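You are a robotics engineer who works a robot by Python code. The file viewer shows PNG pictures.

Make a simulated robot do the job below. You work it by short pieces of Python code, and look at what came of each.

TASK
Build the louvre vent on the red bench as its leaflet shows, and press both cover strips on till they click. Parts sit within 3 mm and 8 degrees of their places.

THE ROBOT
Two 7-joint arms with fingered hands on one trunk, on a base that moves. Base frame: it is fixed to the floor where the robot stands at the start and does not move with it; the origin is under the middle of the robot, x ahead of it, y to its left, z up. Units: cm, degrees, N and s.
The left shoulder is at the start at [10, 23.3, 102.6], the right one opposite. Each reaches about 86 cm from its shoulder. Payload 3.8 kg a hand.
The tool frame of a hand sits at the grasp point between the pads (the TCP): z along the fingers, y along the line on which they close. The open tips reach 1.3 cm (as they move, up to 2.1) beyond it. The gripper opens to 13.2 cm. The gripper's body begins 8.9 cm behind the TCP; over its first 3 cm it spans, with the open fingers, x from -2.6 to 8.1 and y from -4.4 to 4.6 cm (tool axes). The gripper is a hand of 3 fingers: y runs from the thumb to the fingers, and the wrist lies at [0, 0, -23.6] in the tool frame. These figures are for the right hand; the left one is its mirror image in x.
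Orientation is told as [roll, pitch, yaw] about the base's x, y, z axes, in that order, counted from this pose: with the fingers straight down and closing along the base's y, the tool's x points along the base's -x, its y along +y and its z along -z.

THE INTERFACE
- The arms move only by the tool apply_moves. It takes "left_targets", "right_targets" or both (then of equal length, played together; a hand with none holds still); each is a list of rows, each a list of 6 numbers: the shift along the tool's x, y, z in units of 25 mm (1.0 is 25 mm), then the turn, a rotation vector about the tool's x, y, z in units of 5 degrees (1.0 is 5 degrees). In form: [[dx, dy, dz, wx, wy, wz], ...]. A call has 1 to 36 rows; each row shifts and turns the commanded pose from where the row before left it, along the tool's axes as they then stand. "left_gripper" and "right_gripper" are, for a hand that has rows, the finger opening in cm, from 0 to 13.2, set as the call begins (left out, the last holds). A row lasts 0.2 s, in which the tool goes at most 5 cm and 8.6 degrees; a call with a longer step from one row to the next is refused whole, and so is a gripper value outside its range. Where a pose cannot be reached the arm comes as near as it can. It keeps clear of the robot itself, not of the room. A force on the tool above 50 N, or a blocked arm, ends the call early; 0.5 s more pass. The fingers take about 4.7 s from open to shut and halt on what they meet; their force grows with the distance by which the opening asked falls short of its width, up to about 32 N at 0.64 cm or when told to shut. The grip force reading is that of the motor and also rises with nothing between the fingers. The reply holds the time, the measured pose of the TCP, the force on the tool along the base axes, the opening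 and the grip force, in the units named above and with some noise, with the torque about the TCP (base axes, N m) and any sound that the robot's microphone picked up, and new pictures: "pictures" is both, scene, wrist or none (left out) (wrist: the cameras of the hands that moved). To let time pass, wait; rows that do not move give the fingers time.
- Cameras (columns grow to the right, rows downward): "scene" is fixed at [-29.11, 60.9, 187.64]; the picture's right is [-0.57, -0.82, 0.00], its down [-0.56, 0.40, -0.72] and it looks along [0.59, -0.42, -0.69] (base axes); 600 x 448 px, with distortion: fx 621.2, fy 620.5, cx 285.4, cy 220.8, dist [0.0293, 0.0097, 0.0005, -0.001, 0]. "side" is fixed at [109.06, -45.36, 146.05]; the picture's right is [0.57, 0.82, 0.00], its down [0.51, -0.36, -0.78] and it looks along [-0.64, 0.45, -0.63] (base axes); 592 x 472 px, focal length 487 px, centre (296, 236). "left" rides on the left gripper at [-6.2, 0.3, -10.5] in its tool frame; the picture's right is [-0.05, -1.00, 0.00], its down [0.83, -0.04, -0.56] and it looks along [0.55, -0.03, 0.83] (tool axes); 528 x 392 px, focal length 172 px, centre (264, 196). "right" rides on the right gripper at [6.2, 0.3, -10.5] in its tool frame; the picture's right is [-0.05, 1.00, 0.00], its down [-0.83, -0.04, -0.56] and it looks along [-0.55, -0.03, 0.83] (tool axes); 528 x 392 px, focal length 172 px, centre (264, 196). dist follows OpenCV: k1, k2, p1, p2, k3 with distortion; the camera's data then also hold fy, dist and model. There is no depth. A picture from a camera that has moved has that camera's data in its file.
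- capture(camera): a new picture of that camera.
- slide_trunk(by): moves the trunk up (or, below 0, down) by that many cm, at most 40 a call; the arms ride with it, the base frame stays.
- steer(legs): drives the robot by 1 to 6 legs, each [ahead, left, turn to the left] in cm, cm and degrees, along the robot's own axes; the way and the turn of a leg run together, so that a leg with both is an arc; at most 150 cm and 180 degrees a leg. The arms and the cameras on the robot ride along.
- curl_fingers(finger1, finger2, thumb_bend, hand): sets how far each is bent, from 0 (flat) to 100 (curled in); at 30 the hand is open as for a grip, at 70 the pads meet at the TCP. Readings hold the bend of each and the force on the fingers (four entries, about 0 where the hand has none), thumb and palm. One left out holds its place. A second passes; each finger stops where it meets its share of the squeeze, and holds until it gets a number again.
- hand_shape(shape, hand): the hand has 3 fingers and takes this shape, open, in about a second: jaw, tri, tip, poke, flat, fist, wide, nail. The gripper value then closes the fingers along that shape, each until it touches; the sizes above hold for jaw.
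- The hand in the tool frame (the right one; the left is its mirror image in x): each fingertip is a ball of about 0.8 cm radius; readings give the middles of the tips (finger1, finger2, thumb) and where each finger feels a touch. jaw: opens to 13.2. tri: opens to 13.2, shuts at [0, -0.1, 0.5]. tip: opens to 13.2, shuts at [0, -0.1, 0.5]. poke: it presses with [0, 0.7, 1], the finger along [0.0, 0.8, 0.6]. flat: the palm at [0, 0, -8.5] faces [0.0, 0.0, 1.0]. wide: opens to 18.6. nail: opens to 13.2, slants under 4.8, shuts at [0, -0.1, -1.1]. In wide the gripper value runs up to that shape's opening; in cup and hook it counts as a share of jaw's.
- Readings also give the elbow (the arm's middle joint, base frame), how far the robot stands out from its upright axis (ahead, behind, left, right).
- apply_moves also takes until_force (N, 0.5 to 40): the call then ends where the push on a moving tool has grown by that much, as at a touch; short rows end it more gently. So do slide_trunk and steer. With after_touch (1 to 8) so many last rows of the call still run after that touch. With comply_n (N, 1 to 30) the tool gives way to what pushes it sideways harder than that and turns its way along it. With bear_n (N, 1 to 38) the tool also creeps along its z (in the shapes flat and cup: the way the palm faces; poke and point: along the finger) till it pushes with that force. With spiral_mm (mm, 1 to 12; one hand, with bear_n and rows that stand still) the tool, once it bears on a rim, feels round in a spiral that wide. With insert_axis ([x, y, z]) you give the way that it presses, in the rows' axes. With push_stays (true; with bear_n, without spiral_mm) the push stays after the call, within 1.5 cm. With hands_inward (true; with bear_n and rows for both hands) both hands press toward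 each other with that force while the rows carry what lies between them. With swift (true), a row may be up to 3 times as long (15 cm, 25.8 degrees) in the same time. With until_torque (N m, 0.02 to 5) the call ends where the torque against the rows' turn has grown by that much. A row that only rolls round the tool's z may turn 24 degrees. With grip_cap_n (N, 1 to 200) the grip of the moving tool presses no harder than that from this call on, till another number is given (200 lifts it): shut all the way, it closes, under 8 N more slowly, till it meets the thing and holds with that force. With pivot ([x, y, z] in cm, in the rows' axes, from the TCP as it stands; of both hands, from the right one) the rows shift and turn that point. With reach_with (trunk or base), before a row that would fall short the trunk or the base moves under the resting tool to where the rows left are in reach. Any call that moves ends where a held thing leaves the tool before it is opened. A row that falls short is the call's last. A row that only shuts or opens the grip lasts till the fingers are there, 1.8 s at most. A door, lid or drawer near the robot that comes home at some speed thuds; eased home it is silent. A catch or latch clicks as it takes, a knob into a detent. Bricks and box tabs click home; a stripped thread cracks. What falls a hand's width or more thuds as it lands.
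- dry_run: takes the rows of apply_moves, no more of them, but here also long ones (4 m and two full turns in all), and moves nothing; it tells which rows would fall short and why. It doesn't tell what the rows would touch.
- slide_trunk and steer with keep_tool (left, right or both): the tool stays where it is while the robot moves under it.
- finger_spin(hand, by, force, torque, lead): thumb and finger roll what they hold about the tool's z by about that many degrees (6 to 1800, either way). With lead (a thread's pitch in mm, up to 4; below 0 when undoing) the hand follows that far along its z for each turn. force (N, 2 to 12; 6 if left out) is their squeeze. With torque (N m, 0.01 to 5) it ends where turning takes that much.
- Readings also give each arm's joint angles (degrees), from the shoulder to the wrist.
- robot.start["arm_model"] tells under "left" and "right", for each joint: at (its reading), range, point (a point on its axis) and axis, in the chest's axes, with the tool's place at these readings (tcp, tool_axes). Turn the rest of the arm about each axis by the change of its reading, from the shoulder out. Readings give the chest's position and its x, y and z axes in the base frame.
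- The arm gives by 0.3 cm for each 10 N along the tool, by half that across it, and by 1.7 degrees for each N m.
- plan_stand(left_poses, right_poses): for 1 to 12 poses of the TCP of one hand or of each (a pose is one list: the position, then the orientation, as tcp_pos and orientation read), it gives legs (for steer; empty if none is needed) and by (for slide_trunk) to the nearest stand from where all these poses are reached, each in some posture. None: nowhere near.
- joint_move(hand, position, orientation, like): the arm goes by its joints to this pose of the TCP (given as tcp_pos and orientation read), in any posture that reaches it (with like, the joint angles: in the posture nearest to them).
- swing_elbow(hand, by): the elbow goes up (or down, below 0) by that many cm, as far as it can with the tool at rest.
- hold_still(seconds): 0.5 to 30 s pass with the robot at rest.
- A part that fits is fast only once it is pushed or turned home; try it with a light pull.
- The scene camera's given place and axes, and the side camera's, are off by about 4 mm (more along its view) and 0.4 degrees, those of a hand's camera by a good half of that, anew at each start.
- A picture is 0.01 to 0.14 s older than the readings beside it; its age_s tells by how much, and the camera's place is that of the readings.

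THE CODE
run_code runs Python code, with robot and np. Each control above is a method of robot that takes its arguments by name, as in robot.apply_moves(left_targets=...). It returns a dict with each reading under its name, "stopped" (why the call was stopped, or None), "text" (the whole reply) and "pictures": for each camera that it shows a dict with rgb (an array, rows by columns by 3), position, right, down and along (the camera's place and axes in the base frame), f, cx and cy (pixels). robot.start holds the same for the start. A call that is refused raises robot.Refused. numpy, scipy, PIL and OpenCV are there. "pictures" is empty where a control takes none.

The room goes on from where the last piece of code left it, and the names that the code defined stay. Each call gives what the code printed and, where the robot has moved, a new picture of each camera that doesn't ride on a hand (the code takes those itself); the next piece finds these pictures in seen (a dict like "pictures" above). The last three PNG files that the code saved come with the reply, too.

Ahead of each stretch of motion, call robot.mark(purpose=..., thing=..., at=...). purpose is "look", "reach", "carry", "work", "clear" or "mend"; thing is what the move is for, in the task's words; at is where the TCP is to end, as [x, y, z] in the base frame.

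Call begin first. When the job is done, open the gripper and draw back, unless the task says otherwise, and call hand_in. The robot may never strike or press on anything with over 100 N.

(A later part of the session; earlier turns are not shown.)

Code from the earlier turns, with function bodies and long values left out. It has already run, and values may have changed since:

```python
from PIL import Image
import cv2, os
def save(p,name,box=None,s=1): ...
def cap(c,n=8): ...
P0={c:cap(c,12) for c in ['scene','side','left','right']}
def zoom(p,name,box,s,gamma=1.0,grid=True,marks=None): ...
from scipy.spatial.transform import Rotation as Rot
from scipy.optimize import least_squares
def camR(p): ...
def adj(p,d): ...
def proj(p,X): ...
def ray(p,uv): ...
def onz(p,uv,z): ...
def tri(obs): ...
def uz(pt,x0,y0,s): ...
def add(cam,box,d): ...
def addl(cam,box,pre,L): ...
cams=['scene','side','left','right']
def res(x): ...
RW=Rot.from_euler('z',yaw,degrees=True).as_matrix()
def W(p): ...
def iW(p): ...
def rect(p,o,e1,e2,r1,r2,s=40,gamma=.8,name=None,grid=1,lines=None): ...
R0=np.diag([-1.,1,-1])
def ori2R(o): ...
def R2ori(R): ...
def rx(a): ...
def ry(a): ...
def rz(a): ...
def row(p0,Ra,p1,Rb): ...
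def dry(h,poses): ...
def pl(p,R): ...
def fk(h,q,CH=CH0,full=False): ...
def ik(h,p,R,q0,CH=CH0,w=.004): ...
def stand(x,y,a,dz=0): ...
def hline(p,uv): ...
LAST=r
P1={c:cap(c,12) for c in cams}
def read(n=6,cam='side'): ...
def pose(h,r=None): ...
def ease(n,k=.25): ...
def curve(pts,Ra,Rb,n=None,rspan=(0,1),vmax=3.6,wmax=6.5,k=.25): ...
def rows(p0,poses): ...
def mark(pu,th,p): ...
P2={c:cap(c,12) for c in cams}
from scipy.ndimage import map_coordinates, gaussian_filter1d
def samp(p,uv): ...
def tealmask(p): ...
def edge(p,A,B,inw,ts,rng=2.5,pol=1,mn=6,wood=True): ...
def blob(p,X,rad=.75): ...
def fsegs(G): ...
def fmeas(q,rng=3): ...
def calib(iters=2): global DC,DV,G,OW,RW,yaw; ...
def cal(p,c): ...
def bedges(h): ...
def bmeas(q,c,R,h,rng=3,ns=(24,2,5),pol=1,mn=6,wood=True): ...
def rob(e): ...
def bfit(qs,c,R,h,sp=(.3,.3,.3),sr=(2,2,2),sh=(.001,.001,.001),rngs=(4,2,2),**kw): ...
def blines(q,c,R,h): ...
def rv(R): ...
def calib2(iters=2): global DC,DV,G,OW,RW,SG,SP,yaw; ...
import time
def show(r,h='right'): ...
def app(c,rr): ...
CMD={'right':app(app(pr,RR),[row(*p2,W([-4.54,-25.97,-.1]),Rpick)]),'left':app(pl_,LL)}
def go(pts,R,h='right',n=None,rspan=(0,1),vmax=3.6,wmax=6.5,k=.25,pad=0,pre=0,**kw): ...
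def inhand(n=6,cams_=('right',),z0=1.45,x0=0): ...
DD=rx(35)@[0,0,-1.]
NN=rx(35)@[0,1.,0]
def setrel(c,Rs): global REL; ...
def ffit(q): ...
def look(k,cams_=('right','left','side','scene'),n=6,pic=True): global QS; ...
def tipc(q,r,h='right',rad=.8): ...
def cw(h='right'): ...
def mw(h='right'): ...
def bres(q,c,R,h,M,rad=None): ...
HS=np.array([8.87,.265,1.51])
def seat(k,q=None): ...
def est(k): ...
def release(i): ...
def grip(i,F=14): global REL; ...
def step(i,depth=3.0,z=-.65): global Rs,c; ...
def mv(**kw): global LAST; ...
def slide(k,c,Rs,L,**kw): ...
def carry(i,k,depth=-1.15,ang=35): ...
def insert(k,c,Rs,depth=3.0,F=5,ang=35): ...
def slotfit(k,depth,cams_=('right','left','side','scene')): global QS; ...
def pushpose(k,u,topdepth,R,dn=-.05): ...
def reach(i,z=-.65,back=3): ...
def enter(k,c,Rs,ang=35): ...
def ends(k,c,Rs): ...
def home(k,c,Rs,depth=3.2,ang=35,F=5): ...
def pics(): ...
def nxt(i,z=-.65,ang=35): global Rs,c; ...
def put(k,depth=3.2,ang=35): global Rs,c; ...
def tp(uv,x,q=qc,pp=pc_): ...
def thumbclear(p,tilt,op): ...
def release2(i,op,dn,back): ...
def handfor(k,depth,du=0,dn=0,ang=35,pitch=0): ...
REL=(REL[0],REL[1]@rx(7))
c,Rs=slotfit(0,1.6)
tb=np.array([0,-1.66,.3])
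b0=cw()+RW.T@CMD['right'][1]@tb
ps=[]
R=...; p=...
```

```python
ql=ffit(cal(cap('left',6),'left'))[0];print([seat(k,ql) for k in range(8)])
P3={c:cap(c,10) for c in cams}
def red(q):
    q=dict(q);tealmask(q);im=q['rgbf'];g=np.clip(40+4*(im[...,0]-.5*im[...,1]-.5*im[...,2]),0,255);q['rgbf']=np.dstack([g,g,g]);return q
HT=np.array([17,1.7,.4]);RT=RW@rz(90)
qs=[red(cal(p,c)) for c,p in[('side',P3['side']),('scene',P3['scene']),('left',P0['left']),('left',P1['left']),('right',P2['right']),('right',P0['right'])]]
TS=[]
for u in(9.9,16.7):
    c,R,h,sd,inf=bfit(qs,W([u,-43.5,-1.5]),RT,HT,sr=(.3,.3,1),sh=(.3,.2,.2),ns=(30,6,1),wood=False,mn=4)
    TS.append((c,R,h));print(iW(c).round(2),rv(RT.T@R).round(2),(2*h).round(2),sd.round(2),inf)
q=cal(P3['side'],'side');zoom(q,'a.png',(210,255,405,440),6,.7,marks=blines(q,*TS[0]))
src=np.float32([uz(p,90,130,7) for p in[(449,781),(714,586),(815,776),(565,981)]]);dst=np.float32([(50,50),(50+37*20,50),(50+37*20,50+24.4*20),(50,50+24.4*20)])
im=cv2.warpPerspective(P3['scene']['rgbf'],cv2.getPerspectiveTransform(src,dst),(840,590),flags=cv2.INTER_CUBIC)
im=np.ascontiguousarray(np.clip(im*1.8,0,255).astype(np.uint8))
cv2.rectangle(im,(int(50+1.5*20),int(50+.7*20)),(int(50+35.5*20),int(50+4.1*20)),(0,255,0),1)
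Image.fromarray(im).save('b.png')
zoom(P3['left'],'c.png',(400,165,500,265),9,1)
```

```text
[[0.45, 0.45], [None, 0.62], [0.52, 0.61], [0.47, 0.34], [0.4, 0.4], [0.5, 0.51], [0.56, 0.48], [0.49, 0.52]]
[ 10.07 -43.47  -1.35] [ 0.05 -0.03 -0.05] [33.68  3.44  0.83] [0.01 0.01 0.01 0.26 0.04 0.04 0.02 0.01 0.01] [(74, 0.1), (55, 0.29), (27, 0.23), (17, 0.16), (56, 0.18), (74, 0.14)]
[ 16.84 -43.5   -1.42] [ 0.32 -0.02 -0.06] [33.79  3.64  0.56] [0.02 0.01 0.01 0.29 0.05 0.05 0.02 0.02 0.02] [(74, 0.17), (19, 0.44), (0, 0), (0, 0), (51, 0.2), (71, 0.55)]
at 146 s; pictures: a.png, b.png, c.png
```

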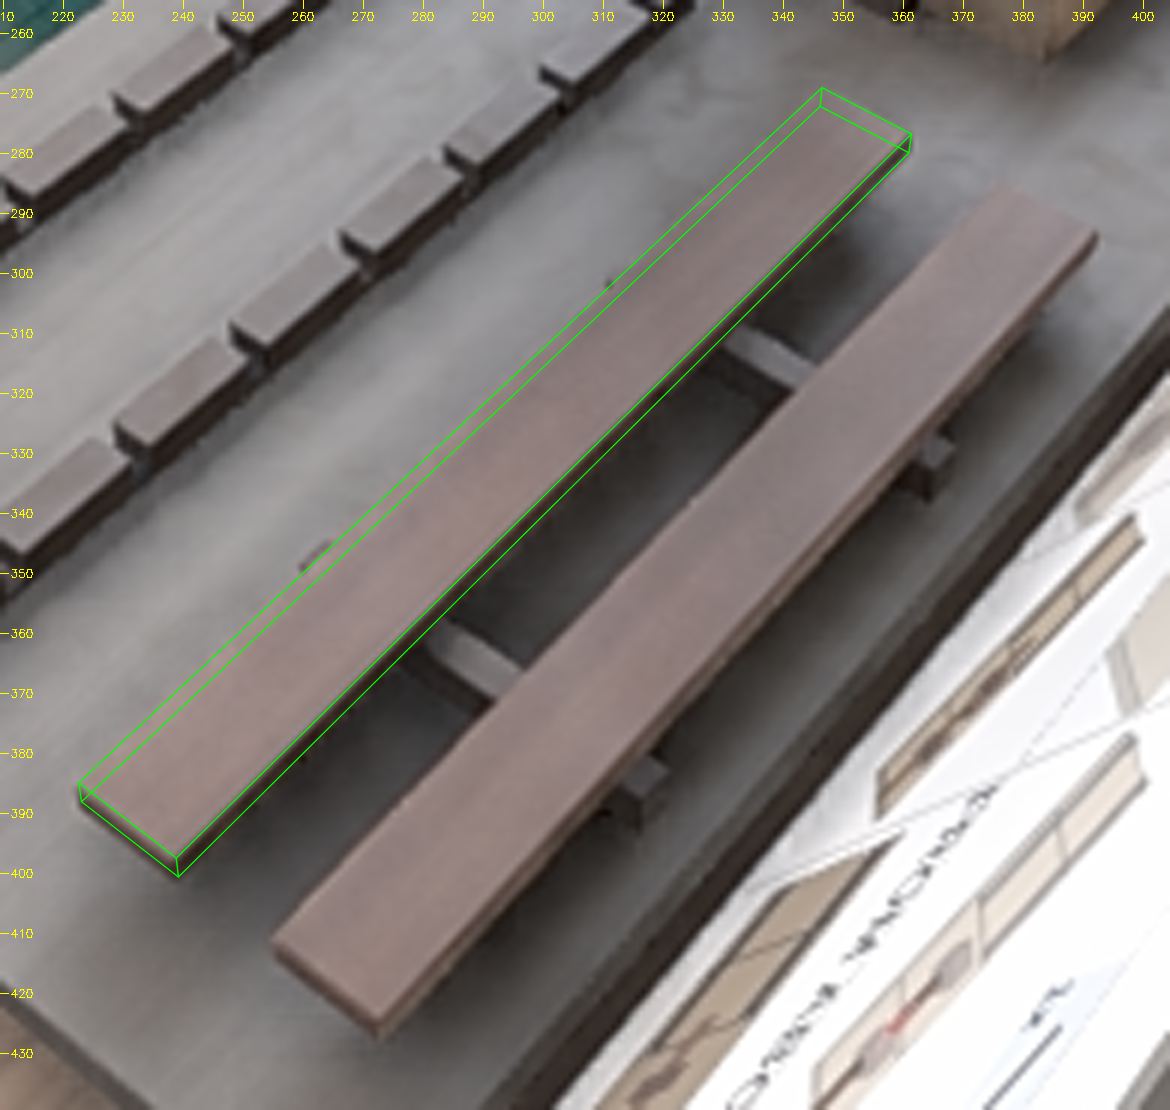

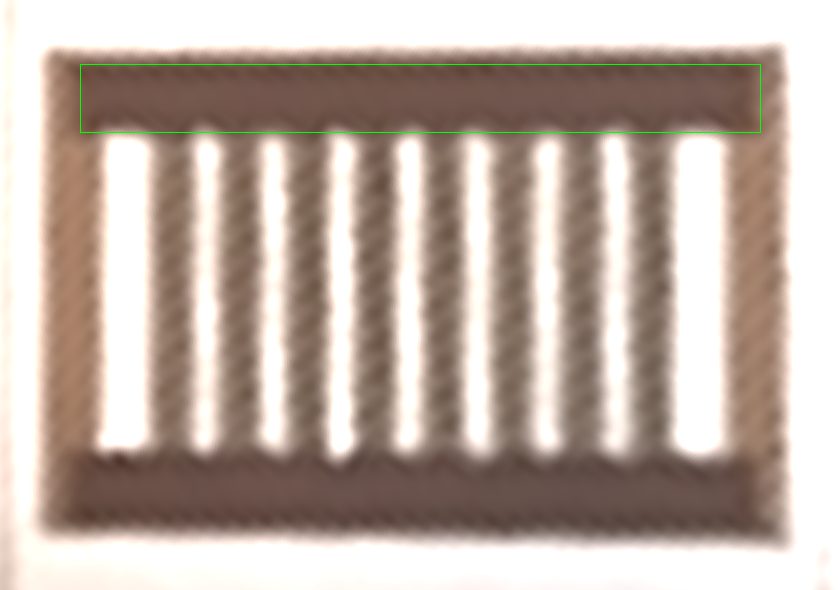

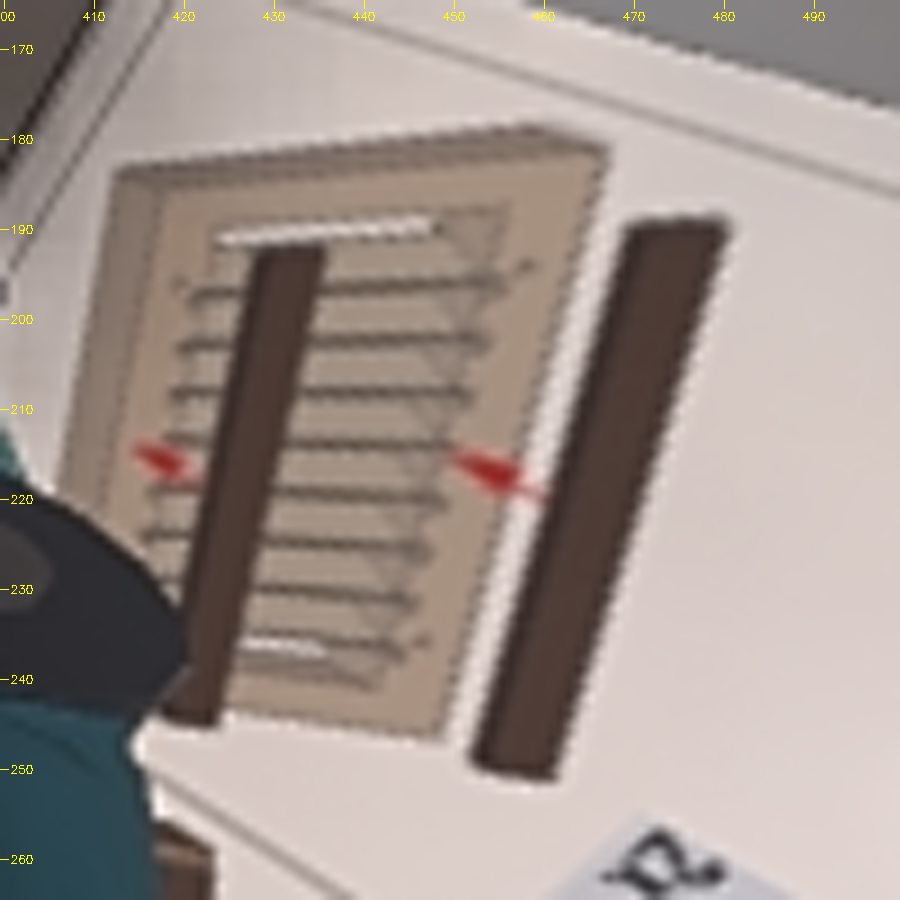

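```python
Rst=RW@rz(90)@R0
dry('right',[(W([10.07,-43.5,2]),Rst),(W([10.07,-43.5,-.7]),Rst),(W([10.07,-43.5,6]),Rst),(W([9.8,0,6]),Rst),(W([9.8,0,1.5]),Rst),(W([9.8,12,2]),Rst),(W([9.8,-12,2]),Rst),(W([16.85,-43.5,-.7]),Rst),(W([-9.8,0,1.5]),Rst),(W([-9.8,12,2]),Rst),(W([-9.8,-12,2]),Rst)])
mark('reach','first cover strip',[10.07,-43.5,-.7])
r=go([[4,-26,6],[10.1,-43.6,6.5],[10.1,-43.6,1.8]],Rst,rspan=(0,.92),wmax=8,k=.2,pad=1,right_gripper=5.0);print(r['right_fingertips'],r['right_joint angles'])
q=cal(cap('right',8),'right');P4=q
c,R,h,sd,inf=bfit([red(q)]+qs,TS[0][0],RT,HT,sr=(.3,.3,1),sh=(.3,.2,.2),ns=(30,6,1),wood=False,mn=4)
print(iW(c).round(2),rv(RT.T@R).round(2),(2*h).round(2),sd.round(2),inf)
zoom(q,'a.png',(0,0,528,392),2,.8,marks=blines(q,c,R,h))
```

```text
every row is in reach
right fingertips at the last pose, as now bent (base frame): [[34.7, 11.1, 83.6], [34.0, 13.4, 83.6], [37.6, 13.2, 83.7]]
right t 150.4 W [ 10.07 -43.59   1.57] ori [ 0.  -0.1 89.9] F [-0.1 -0.4  0.9] T [-0.01  0.04 -0.04] grip 4.97 0.1 [0.0, 0.0, 0.1, 0.0, 0.0, 0.0] stop None []
   cmd [ 10.1 -43.6   1.8] [ 0. -0. 90.]
[[1.22, 3.3, 0.5], [-1.18, 3.21, 0.43], [0.05, -3.32, 0.34]] [122.9, 101.8, -94.4, 99.6, 103.7, -82.4, -148.8]
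[ 10.06 -43.46  -1.34] [-0.1  -0.04 -0.01] [33.72  3.49  0.79] [0.01 0.01 0.01 0.25 0.04 0.03 0.02 0.01 0.01] [(53, 0.33), (74, 0.14), (55, 0.33), (27, 0.13), (17, 0.27), (56, 0.23), (74, 0.15)]
at 150 s; pictures: scene, side, a.png
```

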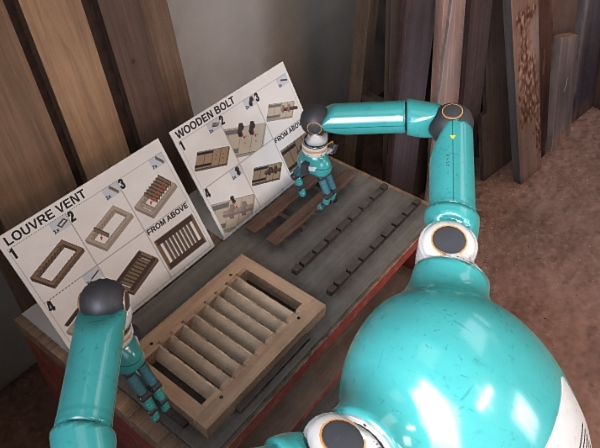

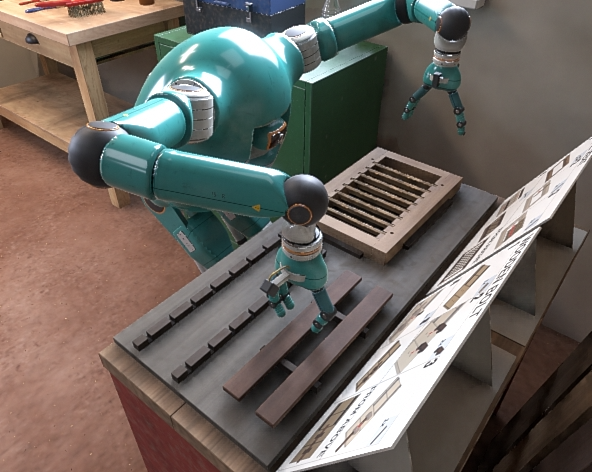

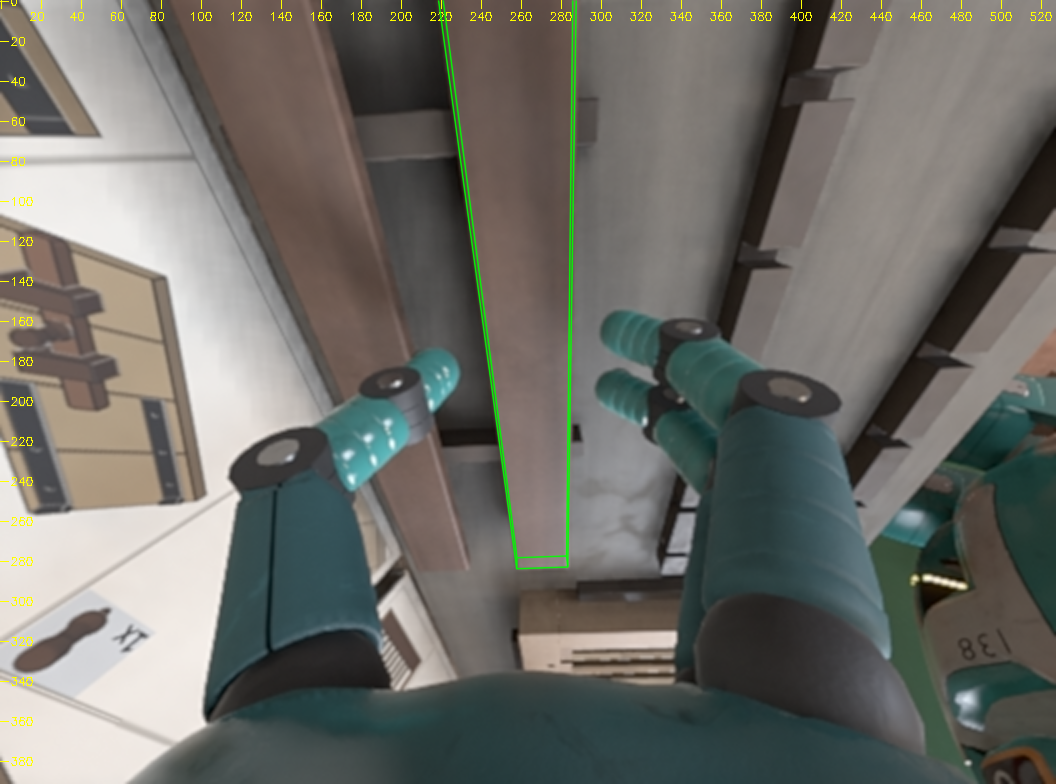

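```python
HT=np.array([16.88,1.74,.4])
r=go([[10.1,-43.5,-.83]],Rst,n=4,pad=1)
d=np.array([10.08,-43.46,-.96])-mw();d[abs(d)<.08]=0;print(d)
r=go([cw()+d],Rst,n=1,pad=4,right_gripper=0,grip_cap_n=14);print(r['right_fingertips'],[l for l in LAST['text'].split('\n') if 'touch' in l])
def stripfit(c0,R0_,cams_=('right','side','scene'),frame=False,n=8):
    global QS
    QS=[cal(cap(cn,n),cn) for cn in cams_]
    if frame:
        F=[ffit(q) for q in QS];QS=[f[0] for f in F];print([(cn,f[1].round(2),f[2]) for cn,f in zip(cams_,F) if cn in('left','right')])
    c,R,h,sd,inf=bfit([red(q) for q in QS],c0,R0_,HT,sp=(.3,.3,.15),sr=(2,1,1),ns=(30,6,1),wood=False,mn=4)
    p,Rh=pose('right')
    print('strip',iW(c).round(2),'rot about u,v,z',(RW.T@rv(R@RT.T)).round(2),'in hand',(Rh.T@(c-p)).round(2),sd[:6].round(2),inf)
    return c,R
c,Rs=stripfit(W([10.06,-43.46,-1.34]),RT);setrel(c,Rs)
zoom(QS[0],'a.png',(100,0,428,340),3,.8,marks=blines(QS[0],c,Rs,HT));zoom(QS[1],'b.png',(250,280,360,370),8,.7)
```

```text
right t 151.5 W [ 10.1  -43.26  -0.93] ori [ 0.1  0.  89.9] F [0.  0.5 0.9] T [ 0.01  0.04 -0.03] grip 4.97 0.0 [0.0, 0.0, 0.0, 0.1, 0.0, 0.0] stop None []
   cmd [ 10.1  -43.5   -0.83] [ 0.  0. 90.]
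[ 0.         -0.19580105  0.        ]
right t 153.0 W [ 10.11 -43.62  -0.95] ori [ 0.  -0.1 89.9] F [ 0.3 -1.   0. ] T [-0.02  0.02  0.04] grip 3.19 14.5 [6.7, 6.1, 0.0, 0.0, 12.9, 0.0] stop None []
   cmd [ 10.1  -43.7   -0.83] [ 0. -0. 90.]
[[1.23, 2.37, 0.43], [-1.18, 2.5, 0.5], [-0.04, -2.28, 0.38]] ['right_touch: [[1.1, 1.91, 0.5], [-1.2, 1.84, 0.52], [0.02, -1.75, 0.47]]']
strip [ 10.1  -43.53  -1.3 ] rot about u,v,z [-0.09  0.33  0.48] in hand [-0.09  0.01  0.35] [0.02 0.01 0.02 0.95 0.07 0.04] [(43, 0.2), (55, 0.16), (50, 0.29)]
at 153 s; pictures: scene, side, a.png, b.png
```

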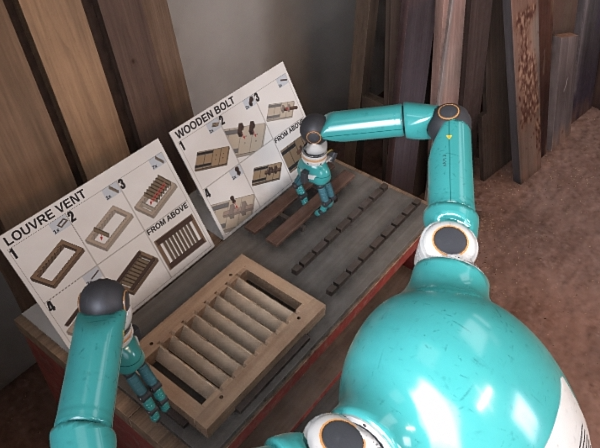

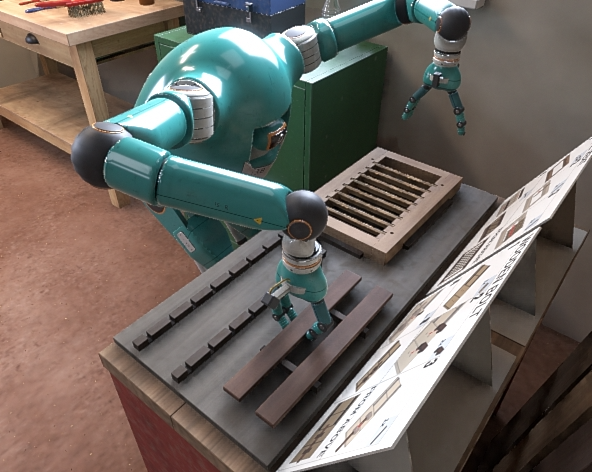

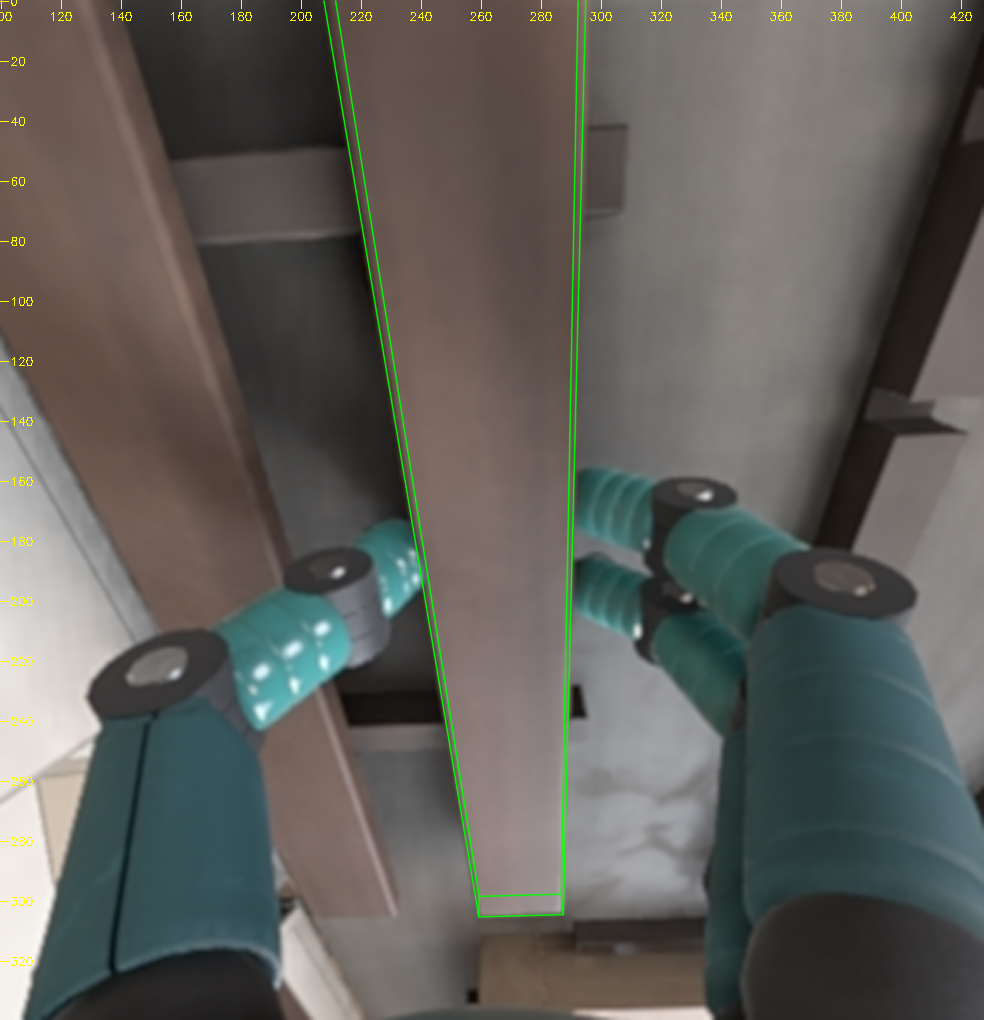

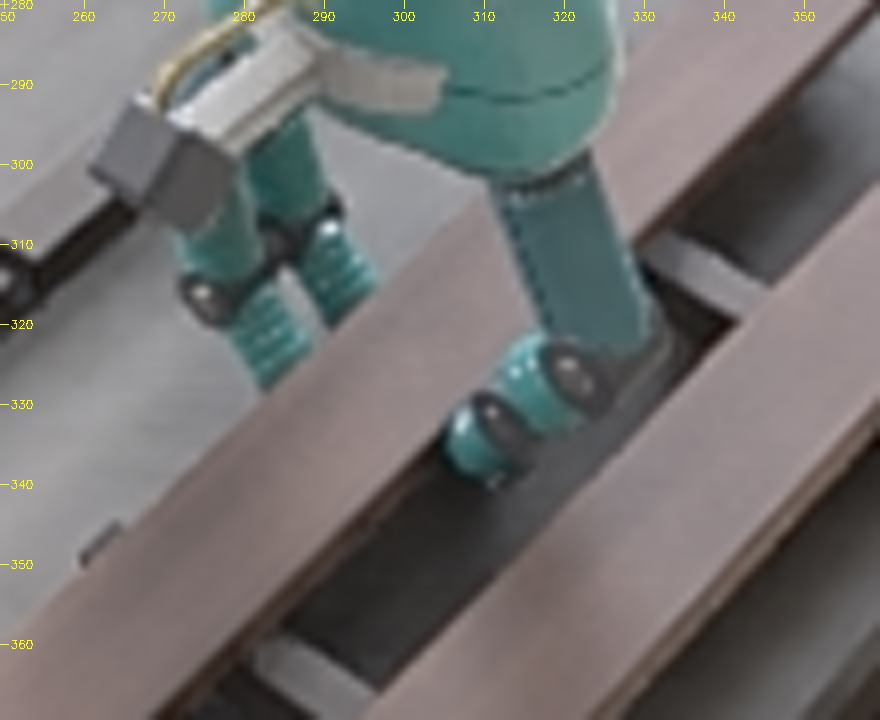

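```python
def striphand(u,zb,v=0,pitch=0):
    Rs=RW@rx(pitch)@rz(90);c=W([u,v,zb+HT[2]]);R=Rs@REL[1].T;return iW(c-R@REL[0]),R
def held():
    p,R=pose('right');return p+R@REL[0],R@REL[1]
UH=9.81
mark('carry','first cover strip',striphand(-UH,.5)[0])
r=go([cw()+[0,0,5]],Rst,n=5,k=.4)
c,Rs=stripfit(*held());setrel(c,Rs)
if not r['stopped'] and abs(rv(Rs@RT.T)).max()<3:
    p1,R1=striphand(-UH,1.9)
    r=go([[3,-30,6],p1+[0,0,3],p1],R1,k=.35,pad=2)
    c,Rs=stripfit(*held(),cams_=('right','left','side','scene'),frame=True)
    zoom(QS[0],'a.png',(100,0,428,340),3,.8,marks=blines(QS[0],c,Rs,HT));zoom(QS[1],'b.png',(160,170,300,330),6,.8);zoom(QS[2],'c.png',(280,125,420,235),8,.8)
```

```text
right t 154.3 W [ 10.1  -43.61   4.03] ori [ 0.  -0.1 89.9] F [-0.2 -1.  -1. ] T [-0.03  0.02  0.03] grip 3.13 14.1 [7.0, 6.6, 0.1, 0.0, 13.6, 0.0] stop None []
   cmd [ 10.1  -43.7    4.17] [ 0. -0. 90.]
strip [ 10.02 -43.62   3.83] rot about u,v,z [ 1.2  -1.69  0.37] in hand [0.01 0.08 0.19] [0.02 0.01 0.02 0.97 0.09 0.05] [(36, 0.17), (54, 0.2), (48, 0.59)]
right t 159.0 W [-9.82  0.23  2.41] ori [ 1.5  0.9 89.8] F [-0.5 -0.3 -1.1] T [ 0.02 -0.02  0.  ] grip 3.13 13.8 [6.9, 6.6, 0.0, 0.0, 13.6, 0.1] stop None []
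   cmd [-9.73  0.02  2.49] [ 1.7  1.1 89.6]
[('right', array([ 0.23,  0.05, -0.12, -0.01, -0.09, -0.02]), 77), ('left', array([-0.08, -0.02, -0.07,  0.06, -0.01,  0.03]), 100)]
strip [-10.04   0.12   2.17] rot about u,v,z [0.46 5.24 0.66] in hand [0.11 0.21 0.25] [0.04 0.02 0.03 1.17 0.12 0.1 ] [(13, 0.66), (6, 0.7), (41, 0.2), (36, 1.04)]
at 159 s; pictures: scene, side, a.png, b.png, c.png
```

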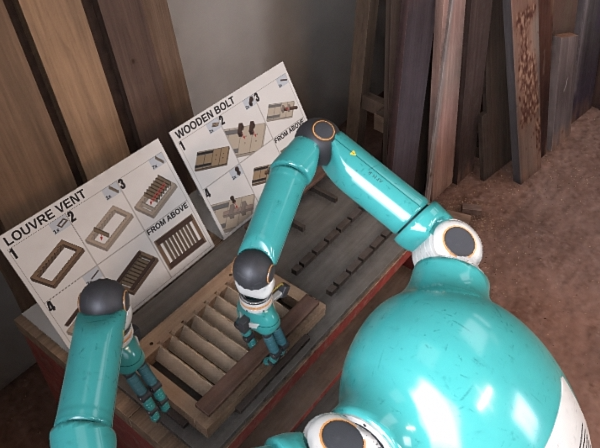

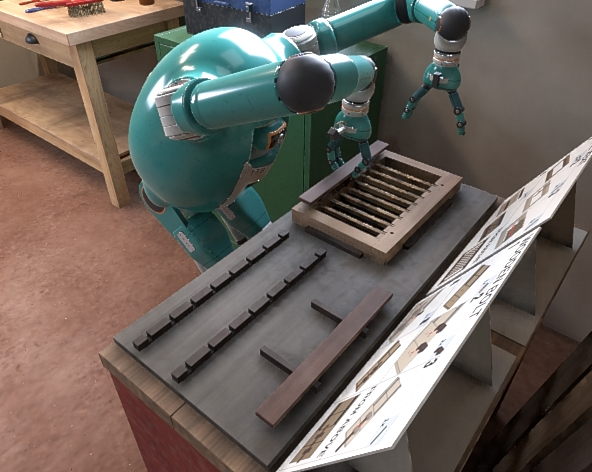

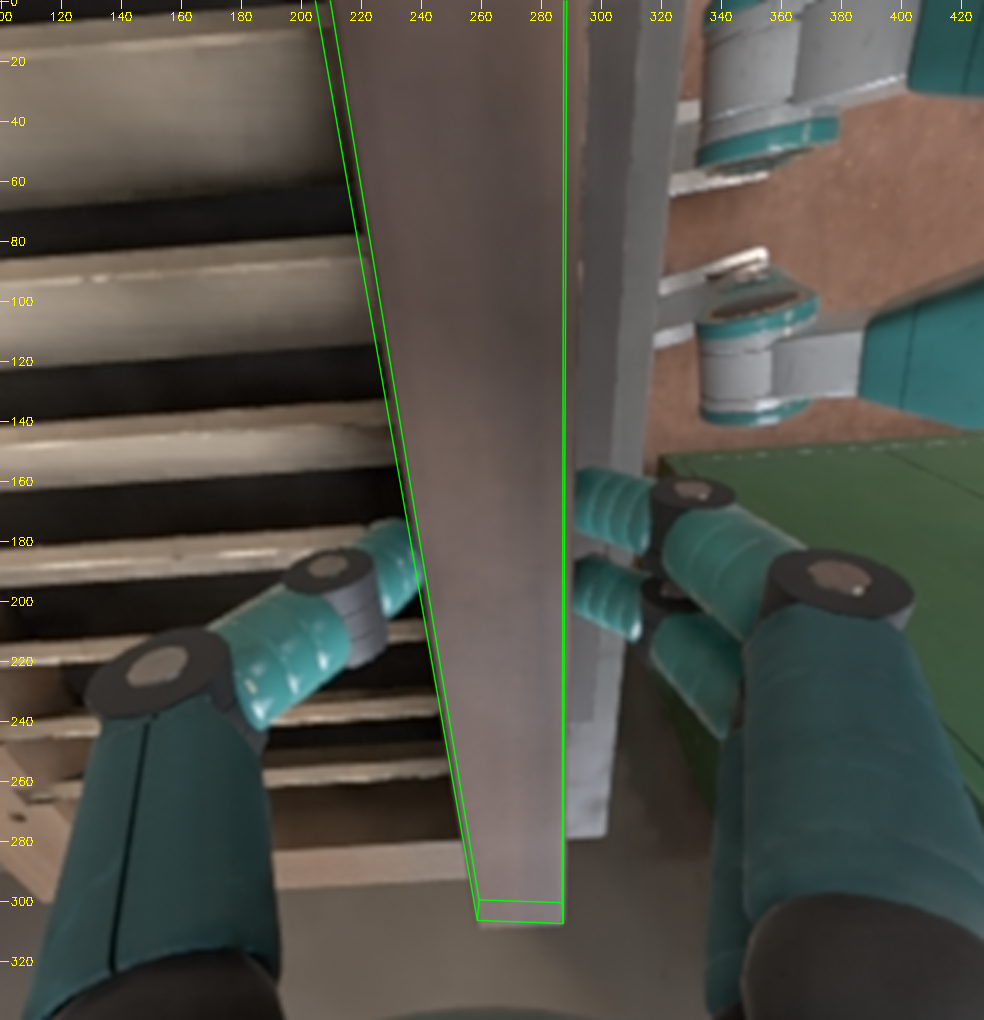

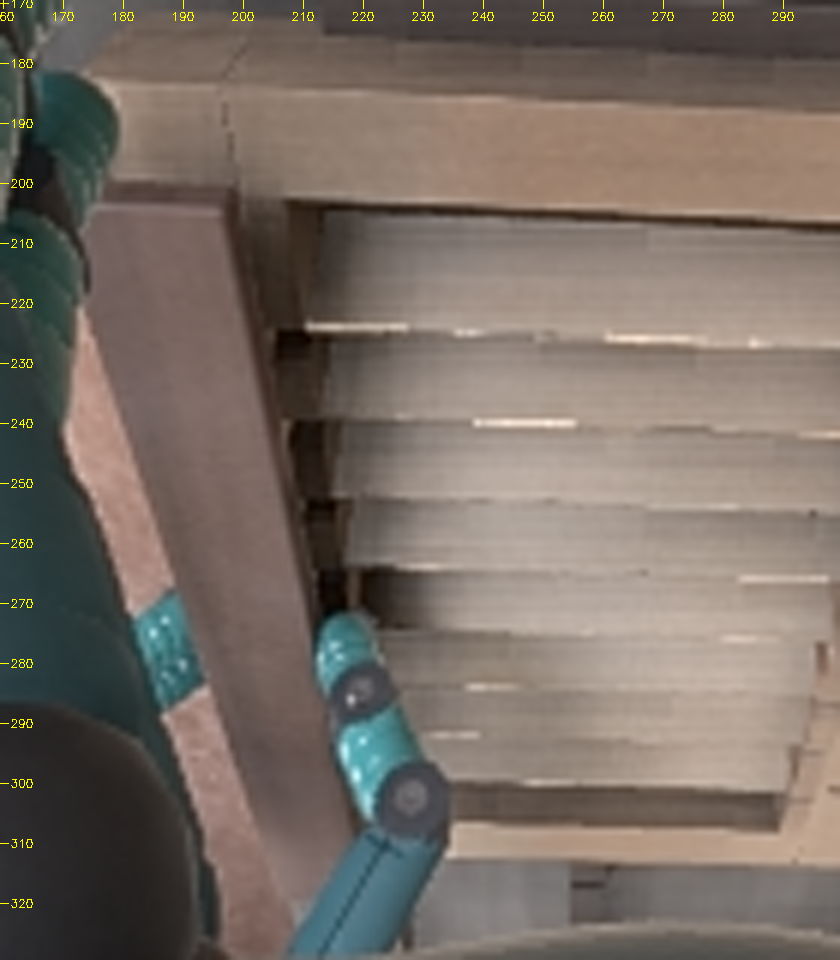

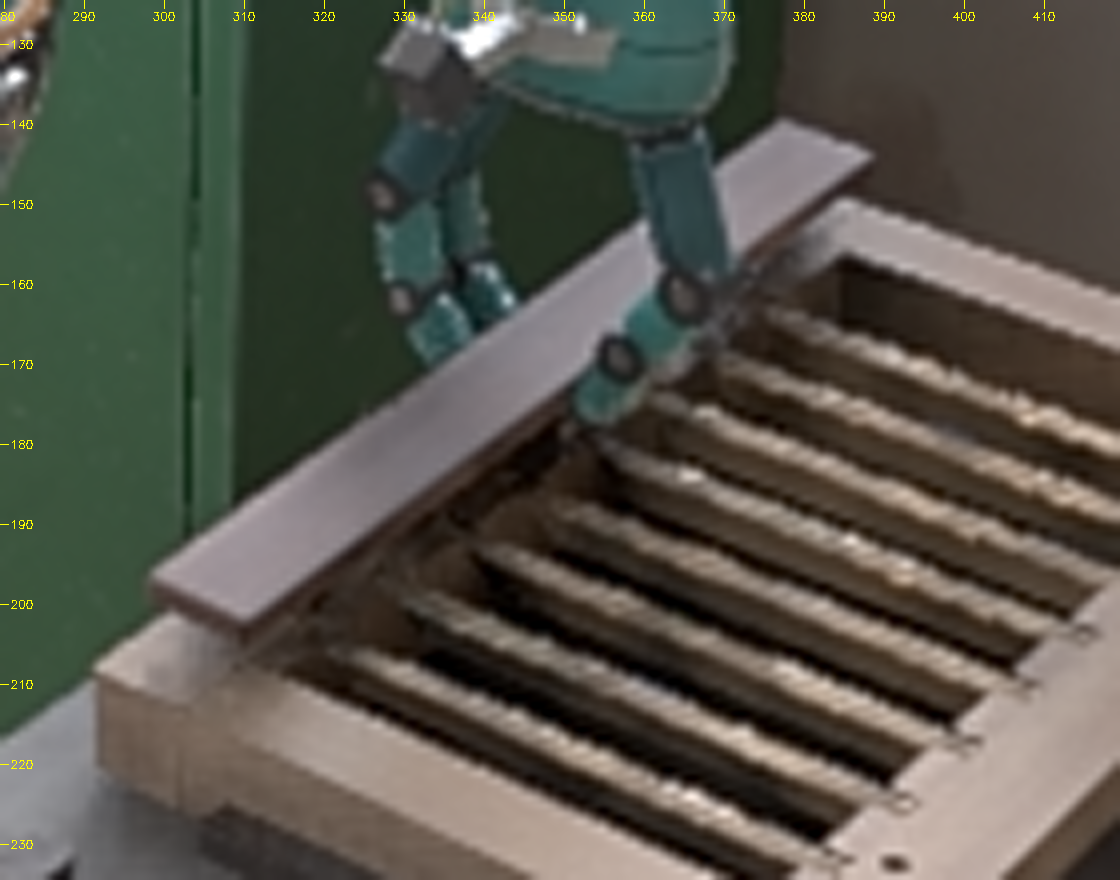

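```python
def cedge(p,A,B,inw,ts,rng,mn=5):
    out=[];H,Wd=p['rgbf'].shape[:2];tm=tealmask(p)
    for t in ts:
        X=A+(B-A)*t
        if (X-p['position'])@p['along']<2: continue
        u=proj(p,X);d=proj(p,X+(B-A)*.01)-u;d/=np.linalg.norm(d);n=np.array([-d[1],d[0]])
        if n@(proj(p,X+.05*inw)-u)<0:n=-n
        if not(1.5<u[0]<Wd-2.5 and 1.5<u[1]<H-2.5):continue
        s=np.arange(-rng-1.5,rng+1.51,.25);U=u+s[:,None,None]*n+np.array([-1,0,1])[None,:,None]*d
        Ui=np.clip(np.round(U[:,1]).astype(int),0,[Wd-1,H-1])
        if tm[Ui[:,1],Ui[:,0]].any():continue
        c=samp(p,U).mean(1);g=np.linalg.norm(gaussian_filter1d(c,2,axis=0,order=1,mode='nearest'),axis=1)*4
        pk=[i for i in range(6,len(g)-6) if g[i]>=g[i-1] and g[i]>g[i+1] and g[i]>mn]
        if not pk:continue
        i=max(pk,key=lambda i:g[i]*np.exp(-.5*(s[i]/(.5*rng))**2))
        o=.5*(g[i-1]-g[i+1])/(g[i-1]-2*g[i]+g[i+1]);out.append((t,u+(s[i]+o*.25)*n,n))
    return out
def tedges(h):
    E=[]
    for s in(-1,1):
        E.append((np.array([-h[0]+.4,s*h[1],h[2]]),np.array([h[0]-.4,s*h[1],h[2]]),np.array([0,s,0.]),36))
        E.append((np.array([s*h[0],-h[1]+.5,h[2]]),np.array([s*h[0],h[1]-.5,h[2]]),np.array([s,0,0.]),7))
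    return E
def tmeas(q,c,R,h,rng):
    M=[]
    for j,(A,B,n,m) in enumerate(tedges(h-.04)):
        for t,uv,nn in cedge(q,c+R@A,c+R@B,-R@n,np.linspace(0,1,m),rng):M.append((j,t,*uv,*nn))
    return np.array(M).reshape(-1,6)
def tres(q,c,R,h,M,rad=.1):
    if not len(M):return np.zeros(0)
    E=tedges(h-rad);j=M[:,0].astype(int);A,B,N=[np.array([e[i] for e in E])[j] for i in range(3)]
    X=c+(A+(B-A)*M[:,1:2])@R.T;Nw=N@R.T;N2=(N+[0,0,1])@R.T/2**.5
    n=np.cross((B-A)@R.T,X-q['position']);n/=np.linalg.norm(n,axis=1)[:,None];n*=np.sign((n*N2).sum(1))[:,None]
    vis=((q['position']-X)*Nw).sum(1)>0;n[vis]=N2[vis]
    return ((proj(q,X+rad*n)-M[:,2:4])*M[:,4:6]).sum(1)
def tfit(qs,c,R,h,sp=(.3,.3,.2),sr=(2,1,1),sh=(.001,.001,.001)):
    x=np.zeros(9);sg=np.r_[sp,sr,sh]
    def un(x):return c+R@x[:3],R@Rot.from_rotvec(np.radians(x[3:6])).as_matrix(),h+x[6:]
    for rng in(4,2.5,2):
        Ms=[tmeas(q,*un(x),rng if q['f']<200 else min(rng,2.5)) for q in qs]
        s=least_squares(lambda x:np.concatenate([rob(tres(q,*un(x),M)/(.4 if rng<3 else 1)) for q,M in zip(qs,Ms)]+[x/sg]),x);x=s.x
    for q,M in zip(qs,Ms):
        e=tres(q,*un(x),M);print('    ',[(int((M[:,0]==j).sum()),round(float(np.median(e[M[:,0]==j])),2)) for j in range(4) if (M[:,0]==j).any()])
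    return (*un(x),np.sqrt(np.diag(np.linalg.inv(s.jac.T@s.jac))))
PLACED=[]
def masked(q,boxes):
    q=dict(q);m=tealmask(q).astype(np.uint8).copy()
    for c,R in boxes:
        X=np.array([c+R@[x,y*(HT[1]+.25),z*(HT[2]+.1)] for x in np.linspace(-17.3,17.3,30) for y in(-1,1) for z in(-1,1)]);X=X[(X-q['position'])@q['along']>2]
        if len(X)>3:
            m2=np.zeros_like(m);cv2.fillConvexPoly(m2,cv2.convexHull(np.round(proj(q,X)).astype(np.int32)),1);m|=m2
    q['teal']=m>0;return q
HT=np.array([17,1.8,.4])
def slook(c0,Rs0,u,cams_=('right','left','side','scene'),sh=(.001,.001,.001),pic=True):
    global QS
    QS=[]
    for cn in cams_:
        q=cal(cap(cn,8),cn);_,d,m=ffit(masked(q,[(c0,Rs0)]+PLACED));print('  ',cn,d.round(2),m)
        QS.append(adj(q,d) if cn!='right' else adj(q,DRC))
    c,R,h,sd=tfit(QS,c0,Rs0,HT,sh=sh);p,Rh=pose('right')
    print('strip',iW(c).round(2),'rot u,v,z',(RW.T@rv(R@RT.T)).round(2),'in hand',(Rh.T@(c-p)).round(2),sd[:6].round(2),(2*h).round(2))
    for s in(-1,1):print('   peg',s,(iW(c+R@[s*12.02,0,-HT[2]-.9])-[u,s*12.02,-.9]).round(2))
    if pic:
        zoom(QS[0],'a.png',(100,0,428,340),3,.8,marks=blines(QS[0],c,R,h));x0=160 if u<0 else 240
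        zoom(QS[1],'b.png',(x0,170,x0+130,330),6,.8,marks=blines(QS[1],c,R,h));zoom(QS[2],'c.png',(280,125,470,270),6,.8,marks=blines(QS[2],c,R,h))
    return c,R
DRC=np.array([0,0,-.06,.05,-.01,-.04])
c,Rs=slook(*held(),-UH,sh=(.2,.1,.001))
```

```text
right [ 0.08  0.06 -0.04 -0.07 -0.01 -0.01] 60
   left [-0.06 -0.03 -0.03  0.02 -0.01  0.03] 94
   side [-0.01  0.01 -0.01  0.01  0.01 -0.04] 93
   scene [-0.01  0.01 -0.04 -0.02 -0.01 -0.01] 57
     [(24, 0.37), (21, -0.39), (7, -0.24)]
     [(15, -0.32), (28, 0.11), (7, 0.17)]
     [(24, 0.12), (7, 0.03), (22, 0.14), (7, 0.14)]
     [(24, 0.17), (7, -0.13), (26, 0.12), (7, 0.02)]
strip [-10.02   0.26   2.15] rot u,v,z [ 0.61 -0.36  0.14] in hand [-0.03  0.2   0.26] [0.02 0.01 0.01 0.44 0.05 0.04] [33.98  3.55  0.8 ]
   peg -1 [-0.18  0.27  1.62]
   peg 1 [-0.24  0.27  1.88]
at 159 s; pictures: a.png, b.png, c.png
```

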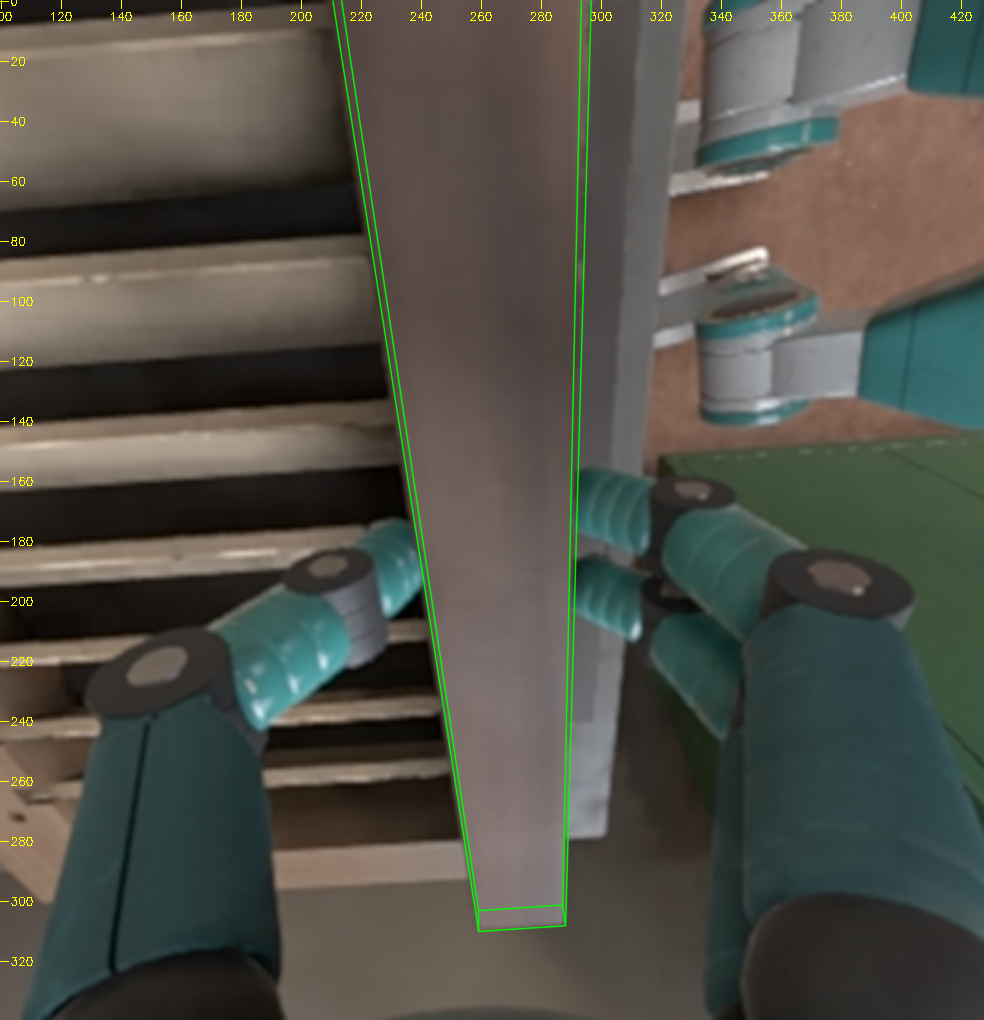

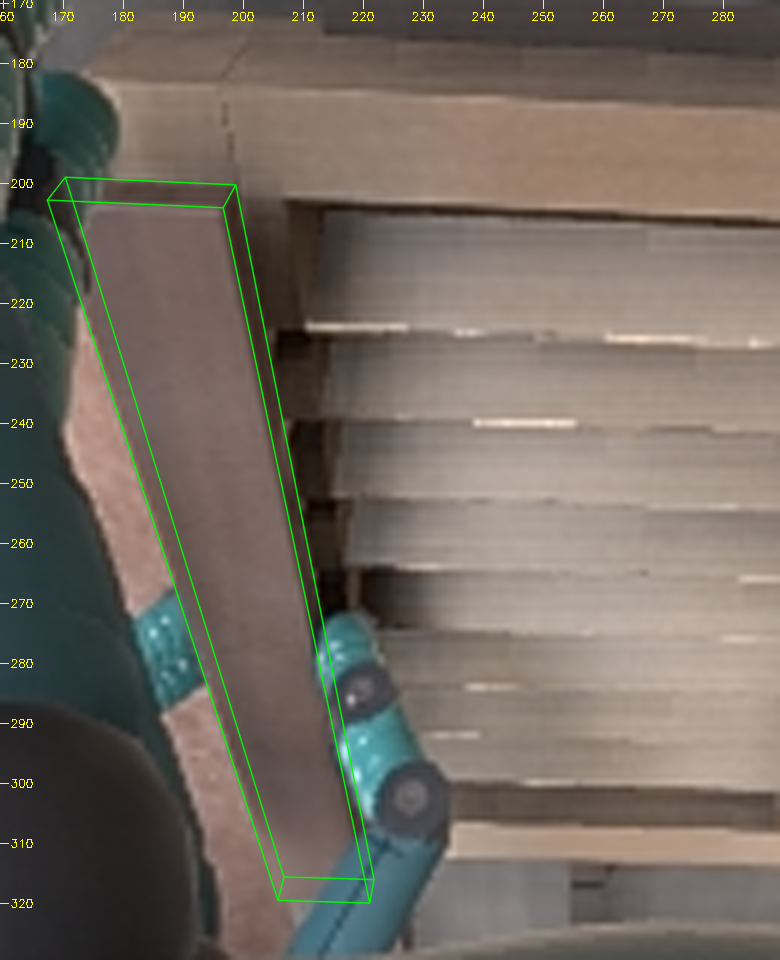

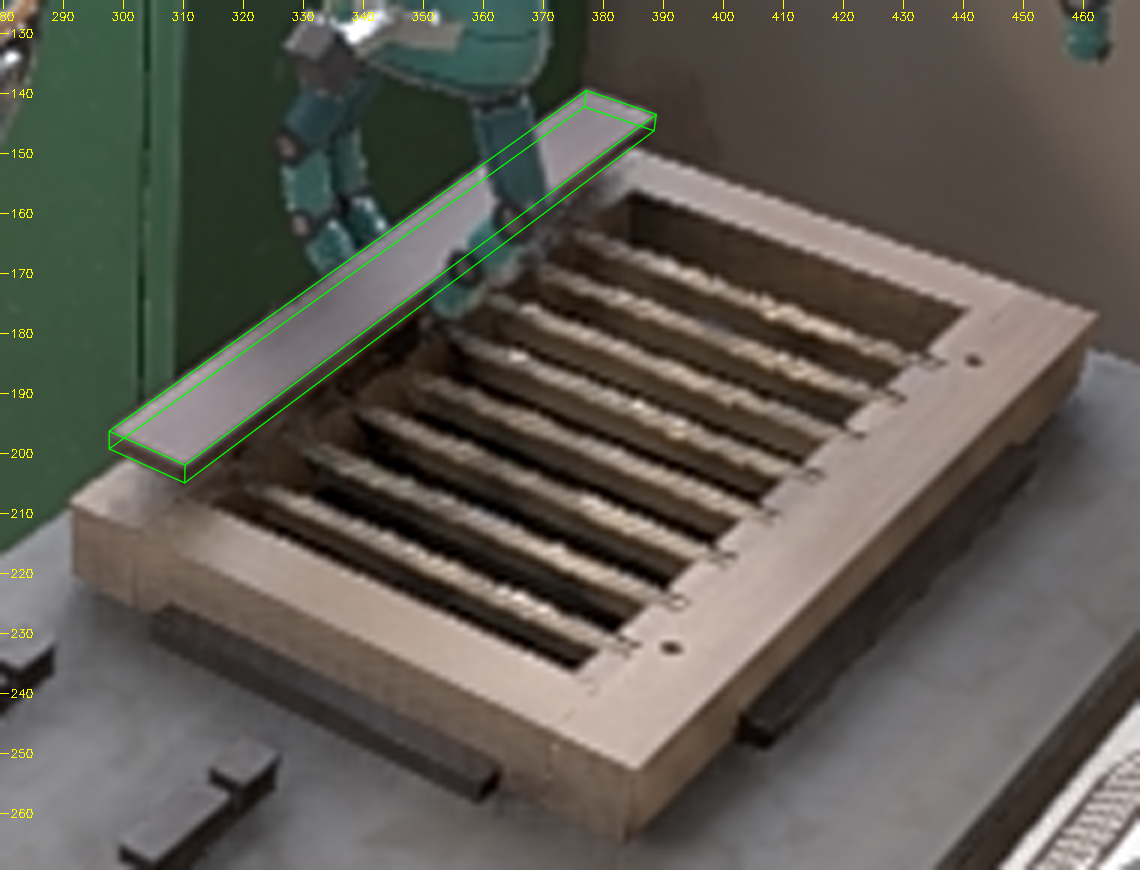

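```python
HT=np.array([17,1.78,.4])
def smove(c,Rs,L,**kw):
    setrel(c,Rs);pm,Rm=pose('right');pc,Rc=CMD['right'];ps=[]
    for a in L:
        p,R=striphand(*a);ps.append((W(p)+(pc-pm),Rc@Rm.T@R))
    return mv(right_targets=rows(CMD['right'],ps),**kw)
r=smove(c,Rs,[(-UH-.03,1.55,.06),(-UH-.03,1.35,.06),(-UH-.03,1.3,.06)])
c,Rs=slook(*held(),-UH,pic=False)
zoom(QS[2],'a.png',(290,175,350,225),16,.45);zoom(QS[3],'b.png',(185,365,255,435),12,.6)
```

```text
right t 159.7 W [-9.51  0.06  2.02] ori [ 1.9  1.2 89.3] F [-0.  -0.8 -0.4] T [0.02 0.03 0.  ] grip 3.13 14.2 [6.9, 6.6, 0.0, 0.0, 13.5, 0.0] stop None []
   cmd [-9.54 -0.18  2.04] [ 2.   1.7 89.4]
   right [ 0.17 -0.03 -0.   -0.07  0.02  0.03] 58
   left [-0.06 -0.02 -0.03  0.03 -0.02  0.02] 89
   side [-0.01  0.01 -0.01  0.01  0.01 -0.04] 91
   scene [-0.01  0.01 -0.04 -0.02 -0.01 -0.02] 56
     [(7, 1.0), (23, 0.18), (7, 0.02)]
     [(15, -0.3), (30, -0.11), (7, 0.17)]
     [(24, 0.11), (7, 0.12), (22, 0.03), (7, -0.02)]
     [(25, 0.16), (7, -0.02), (27, -0.03), (7, -0.09)]
strip [-9.8   0.13  1.82] rot u,v,z [ 0.38  0.37 -0.28] in hand [-0.07  0.28  0.2 ] [0.02 0.01 0.01 0.42 0.05 0.04] [34.    3.56  0.8 ]
   peg -1 [-0.05  0.14  1.34]
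   peg 1 [0.06 0.14 1.51]
at 160 s; pictures: scene, side, a.png, b.png
```

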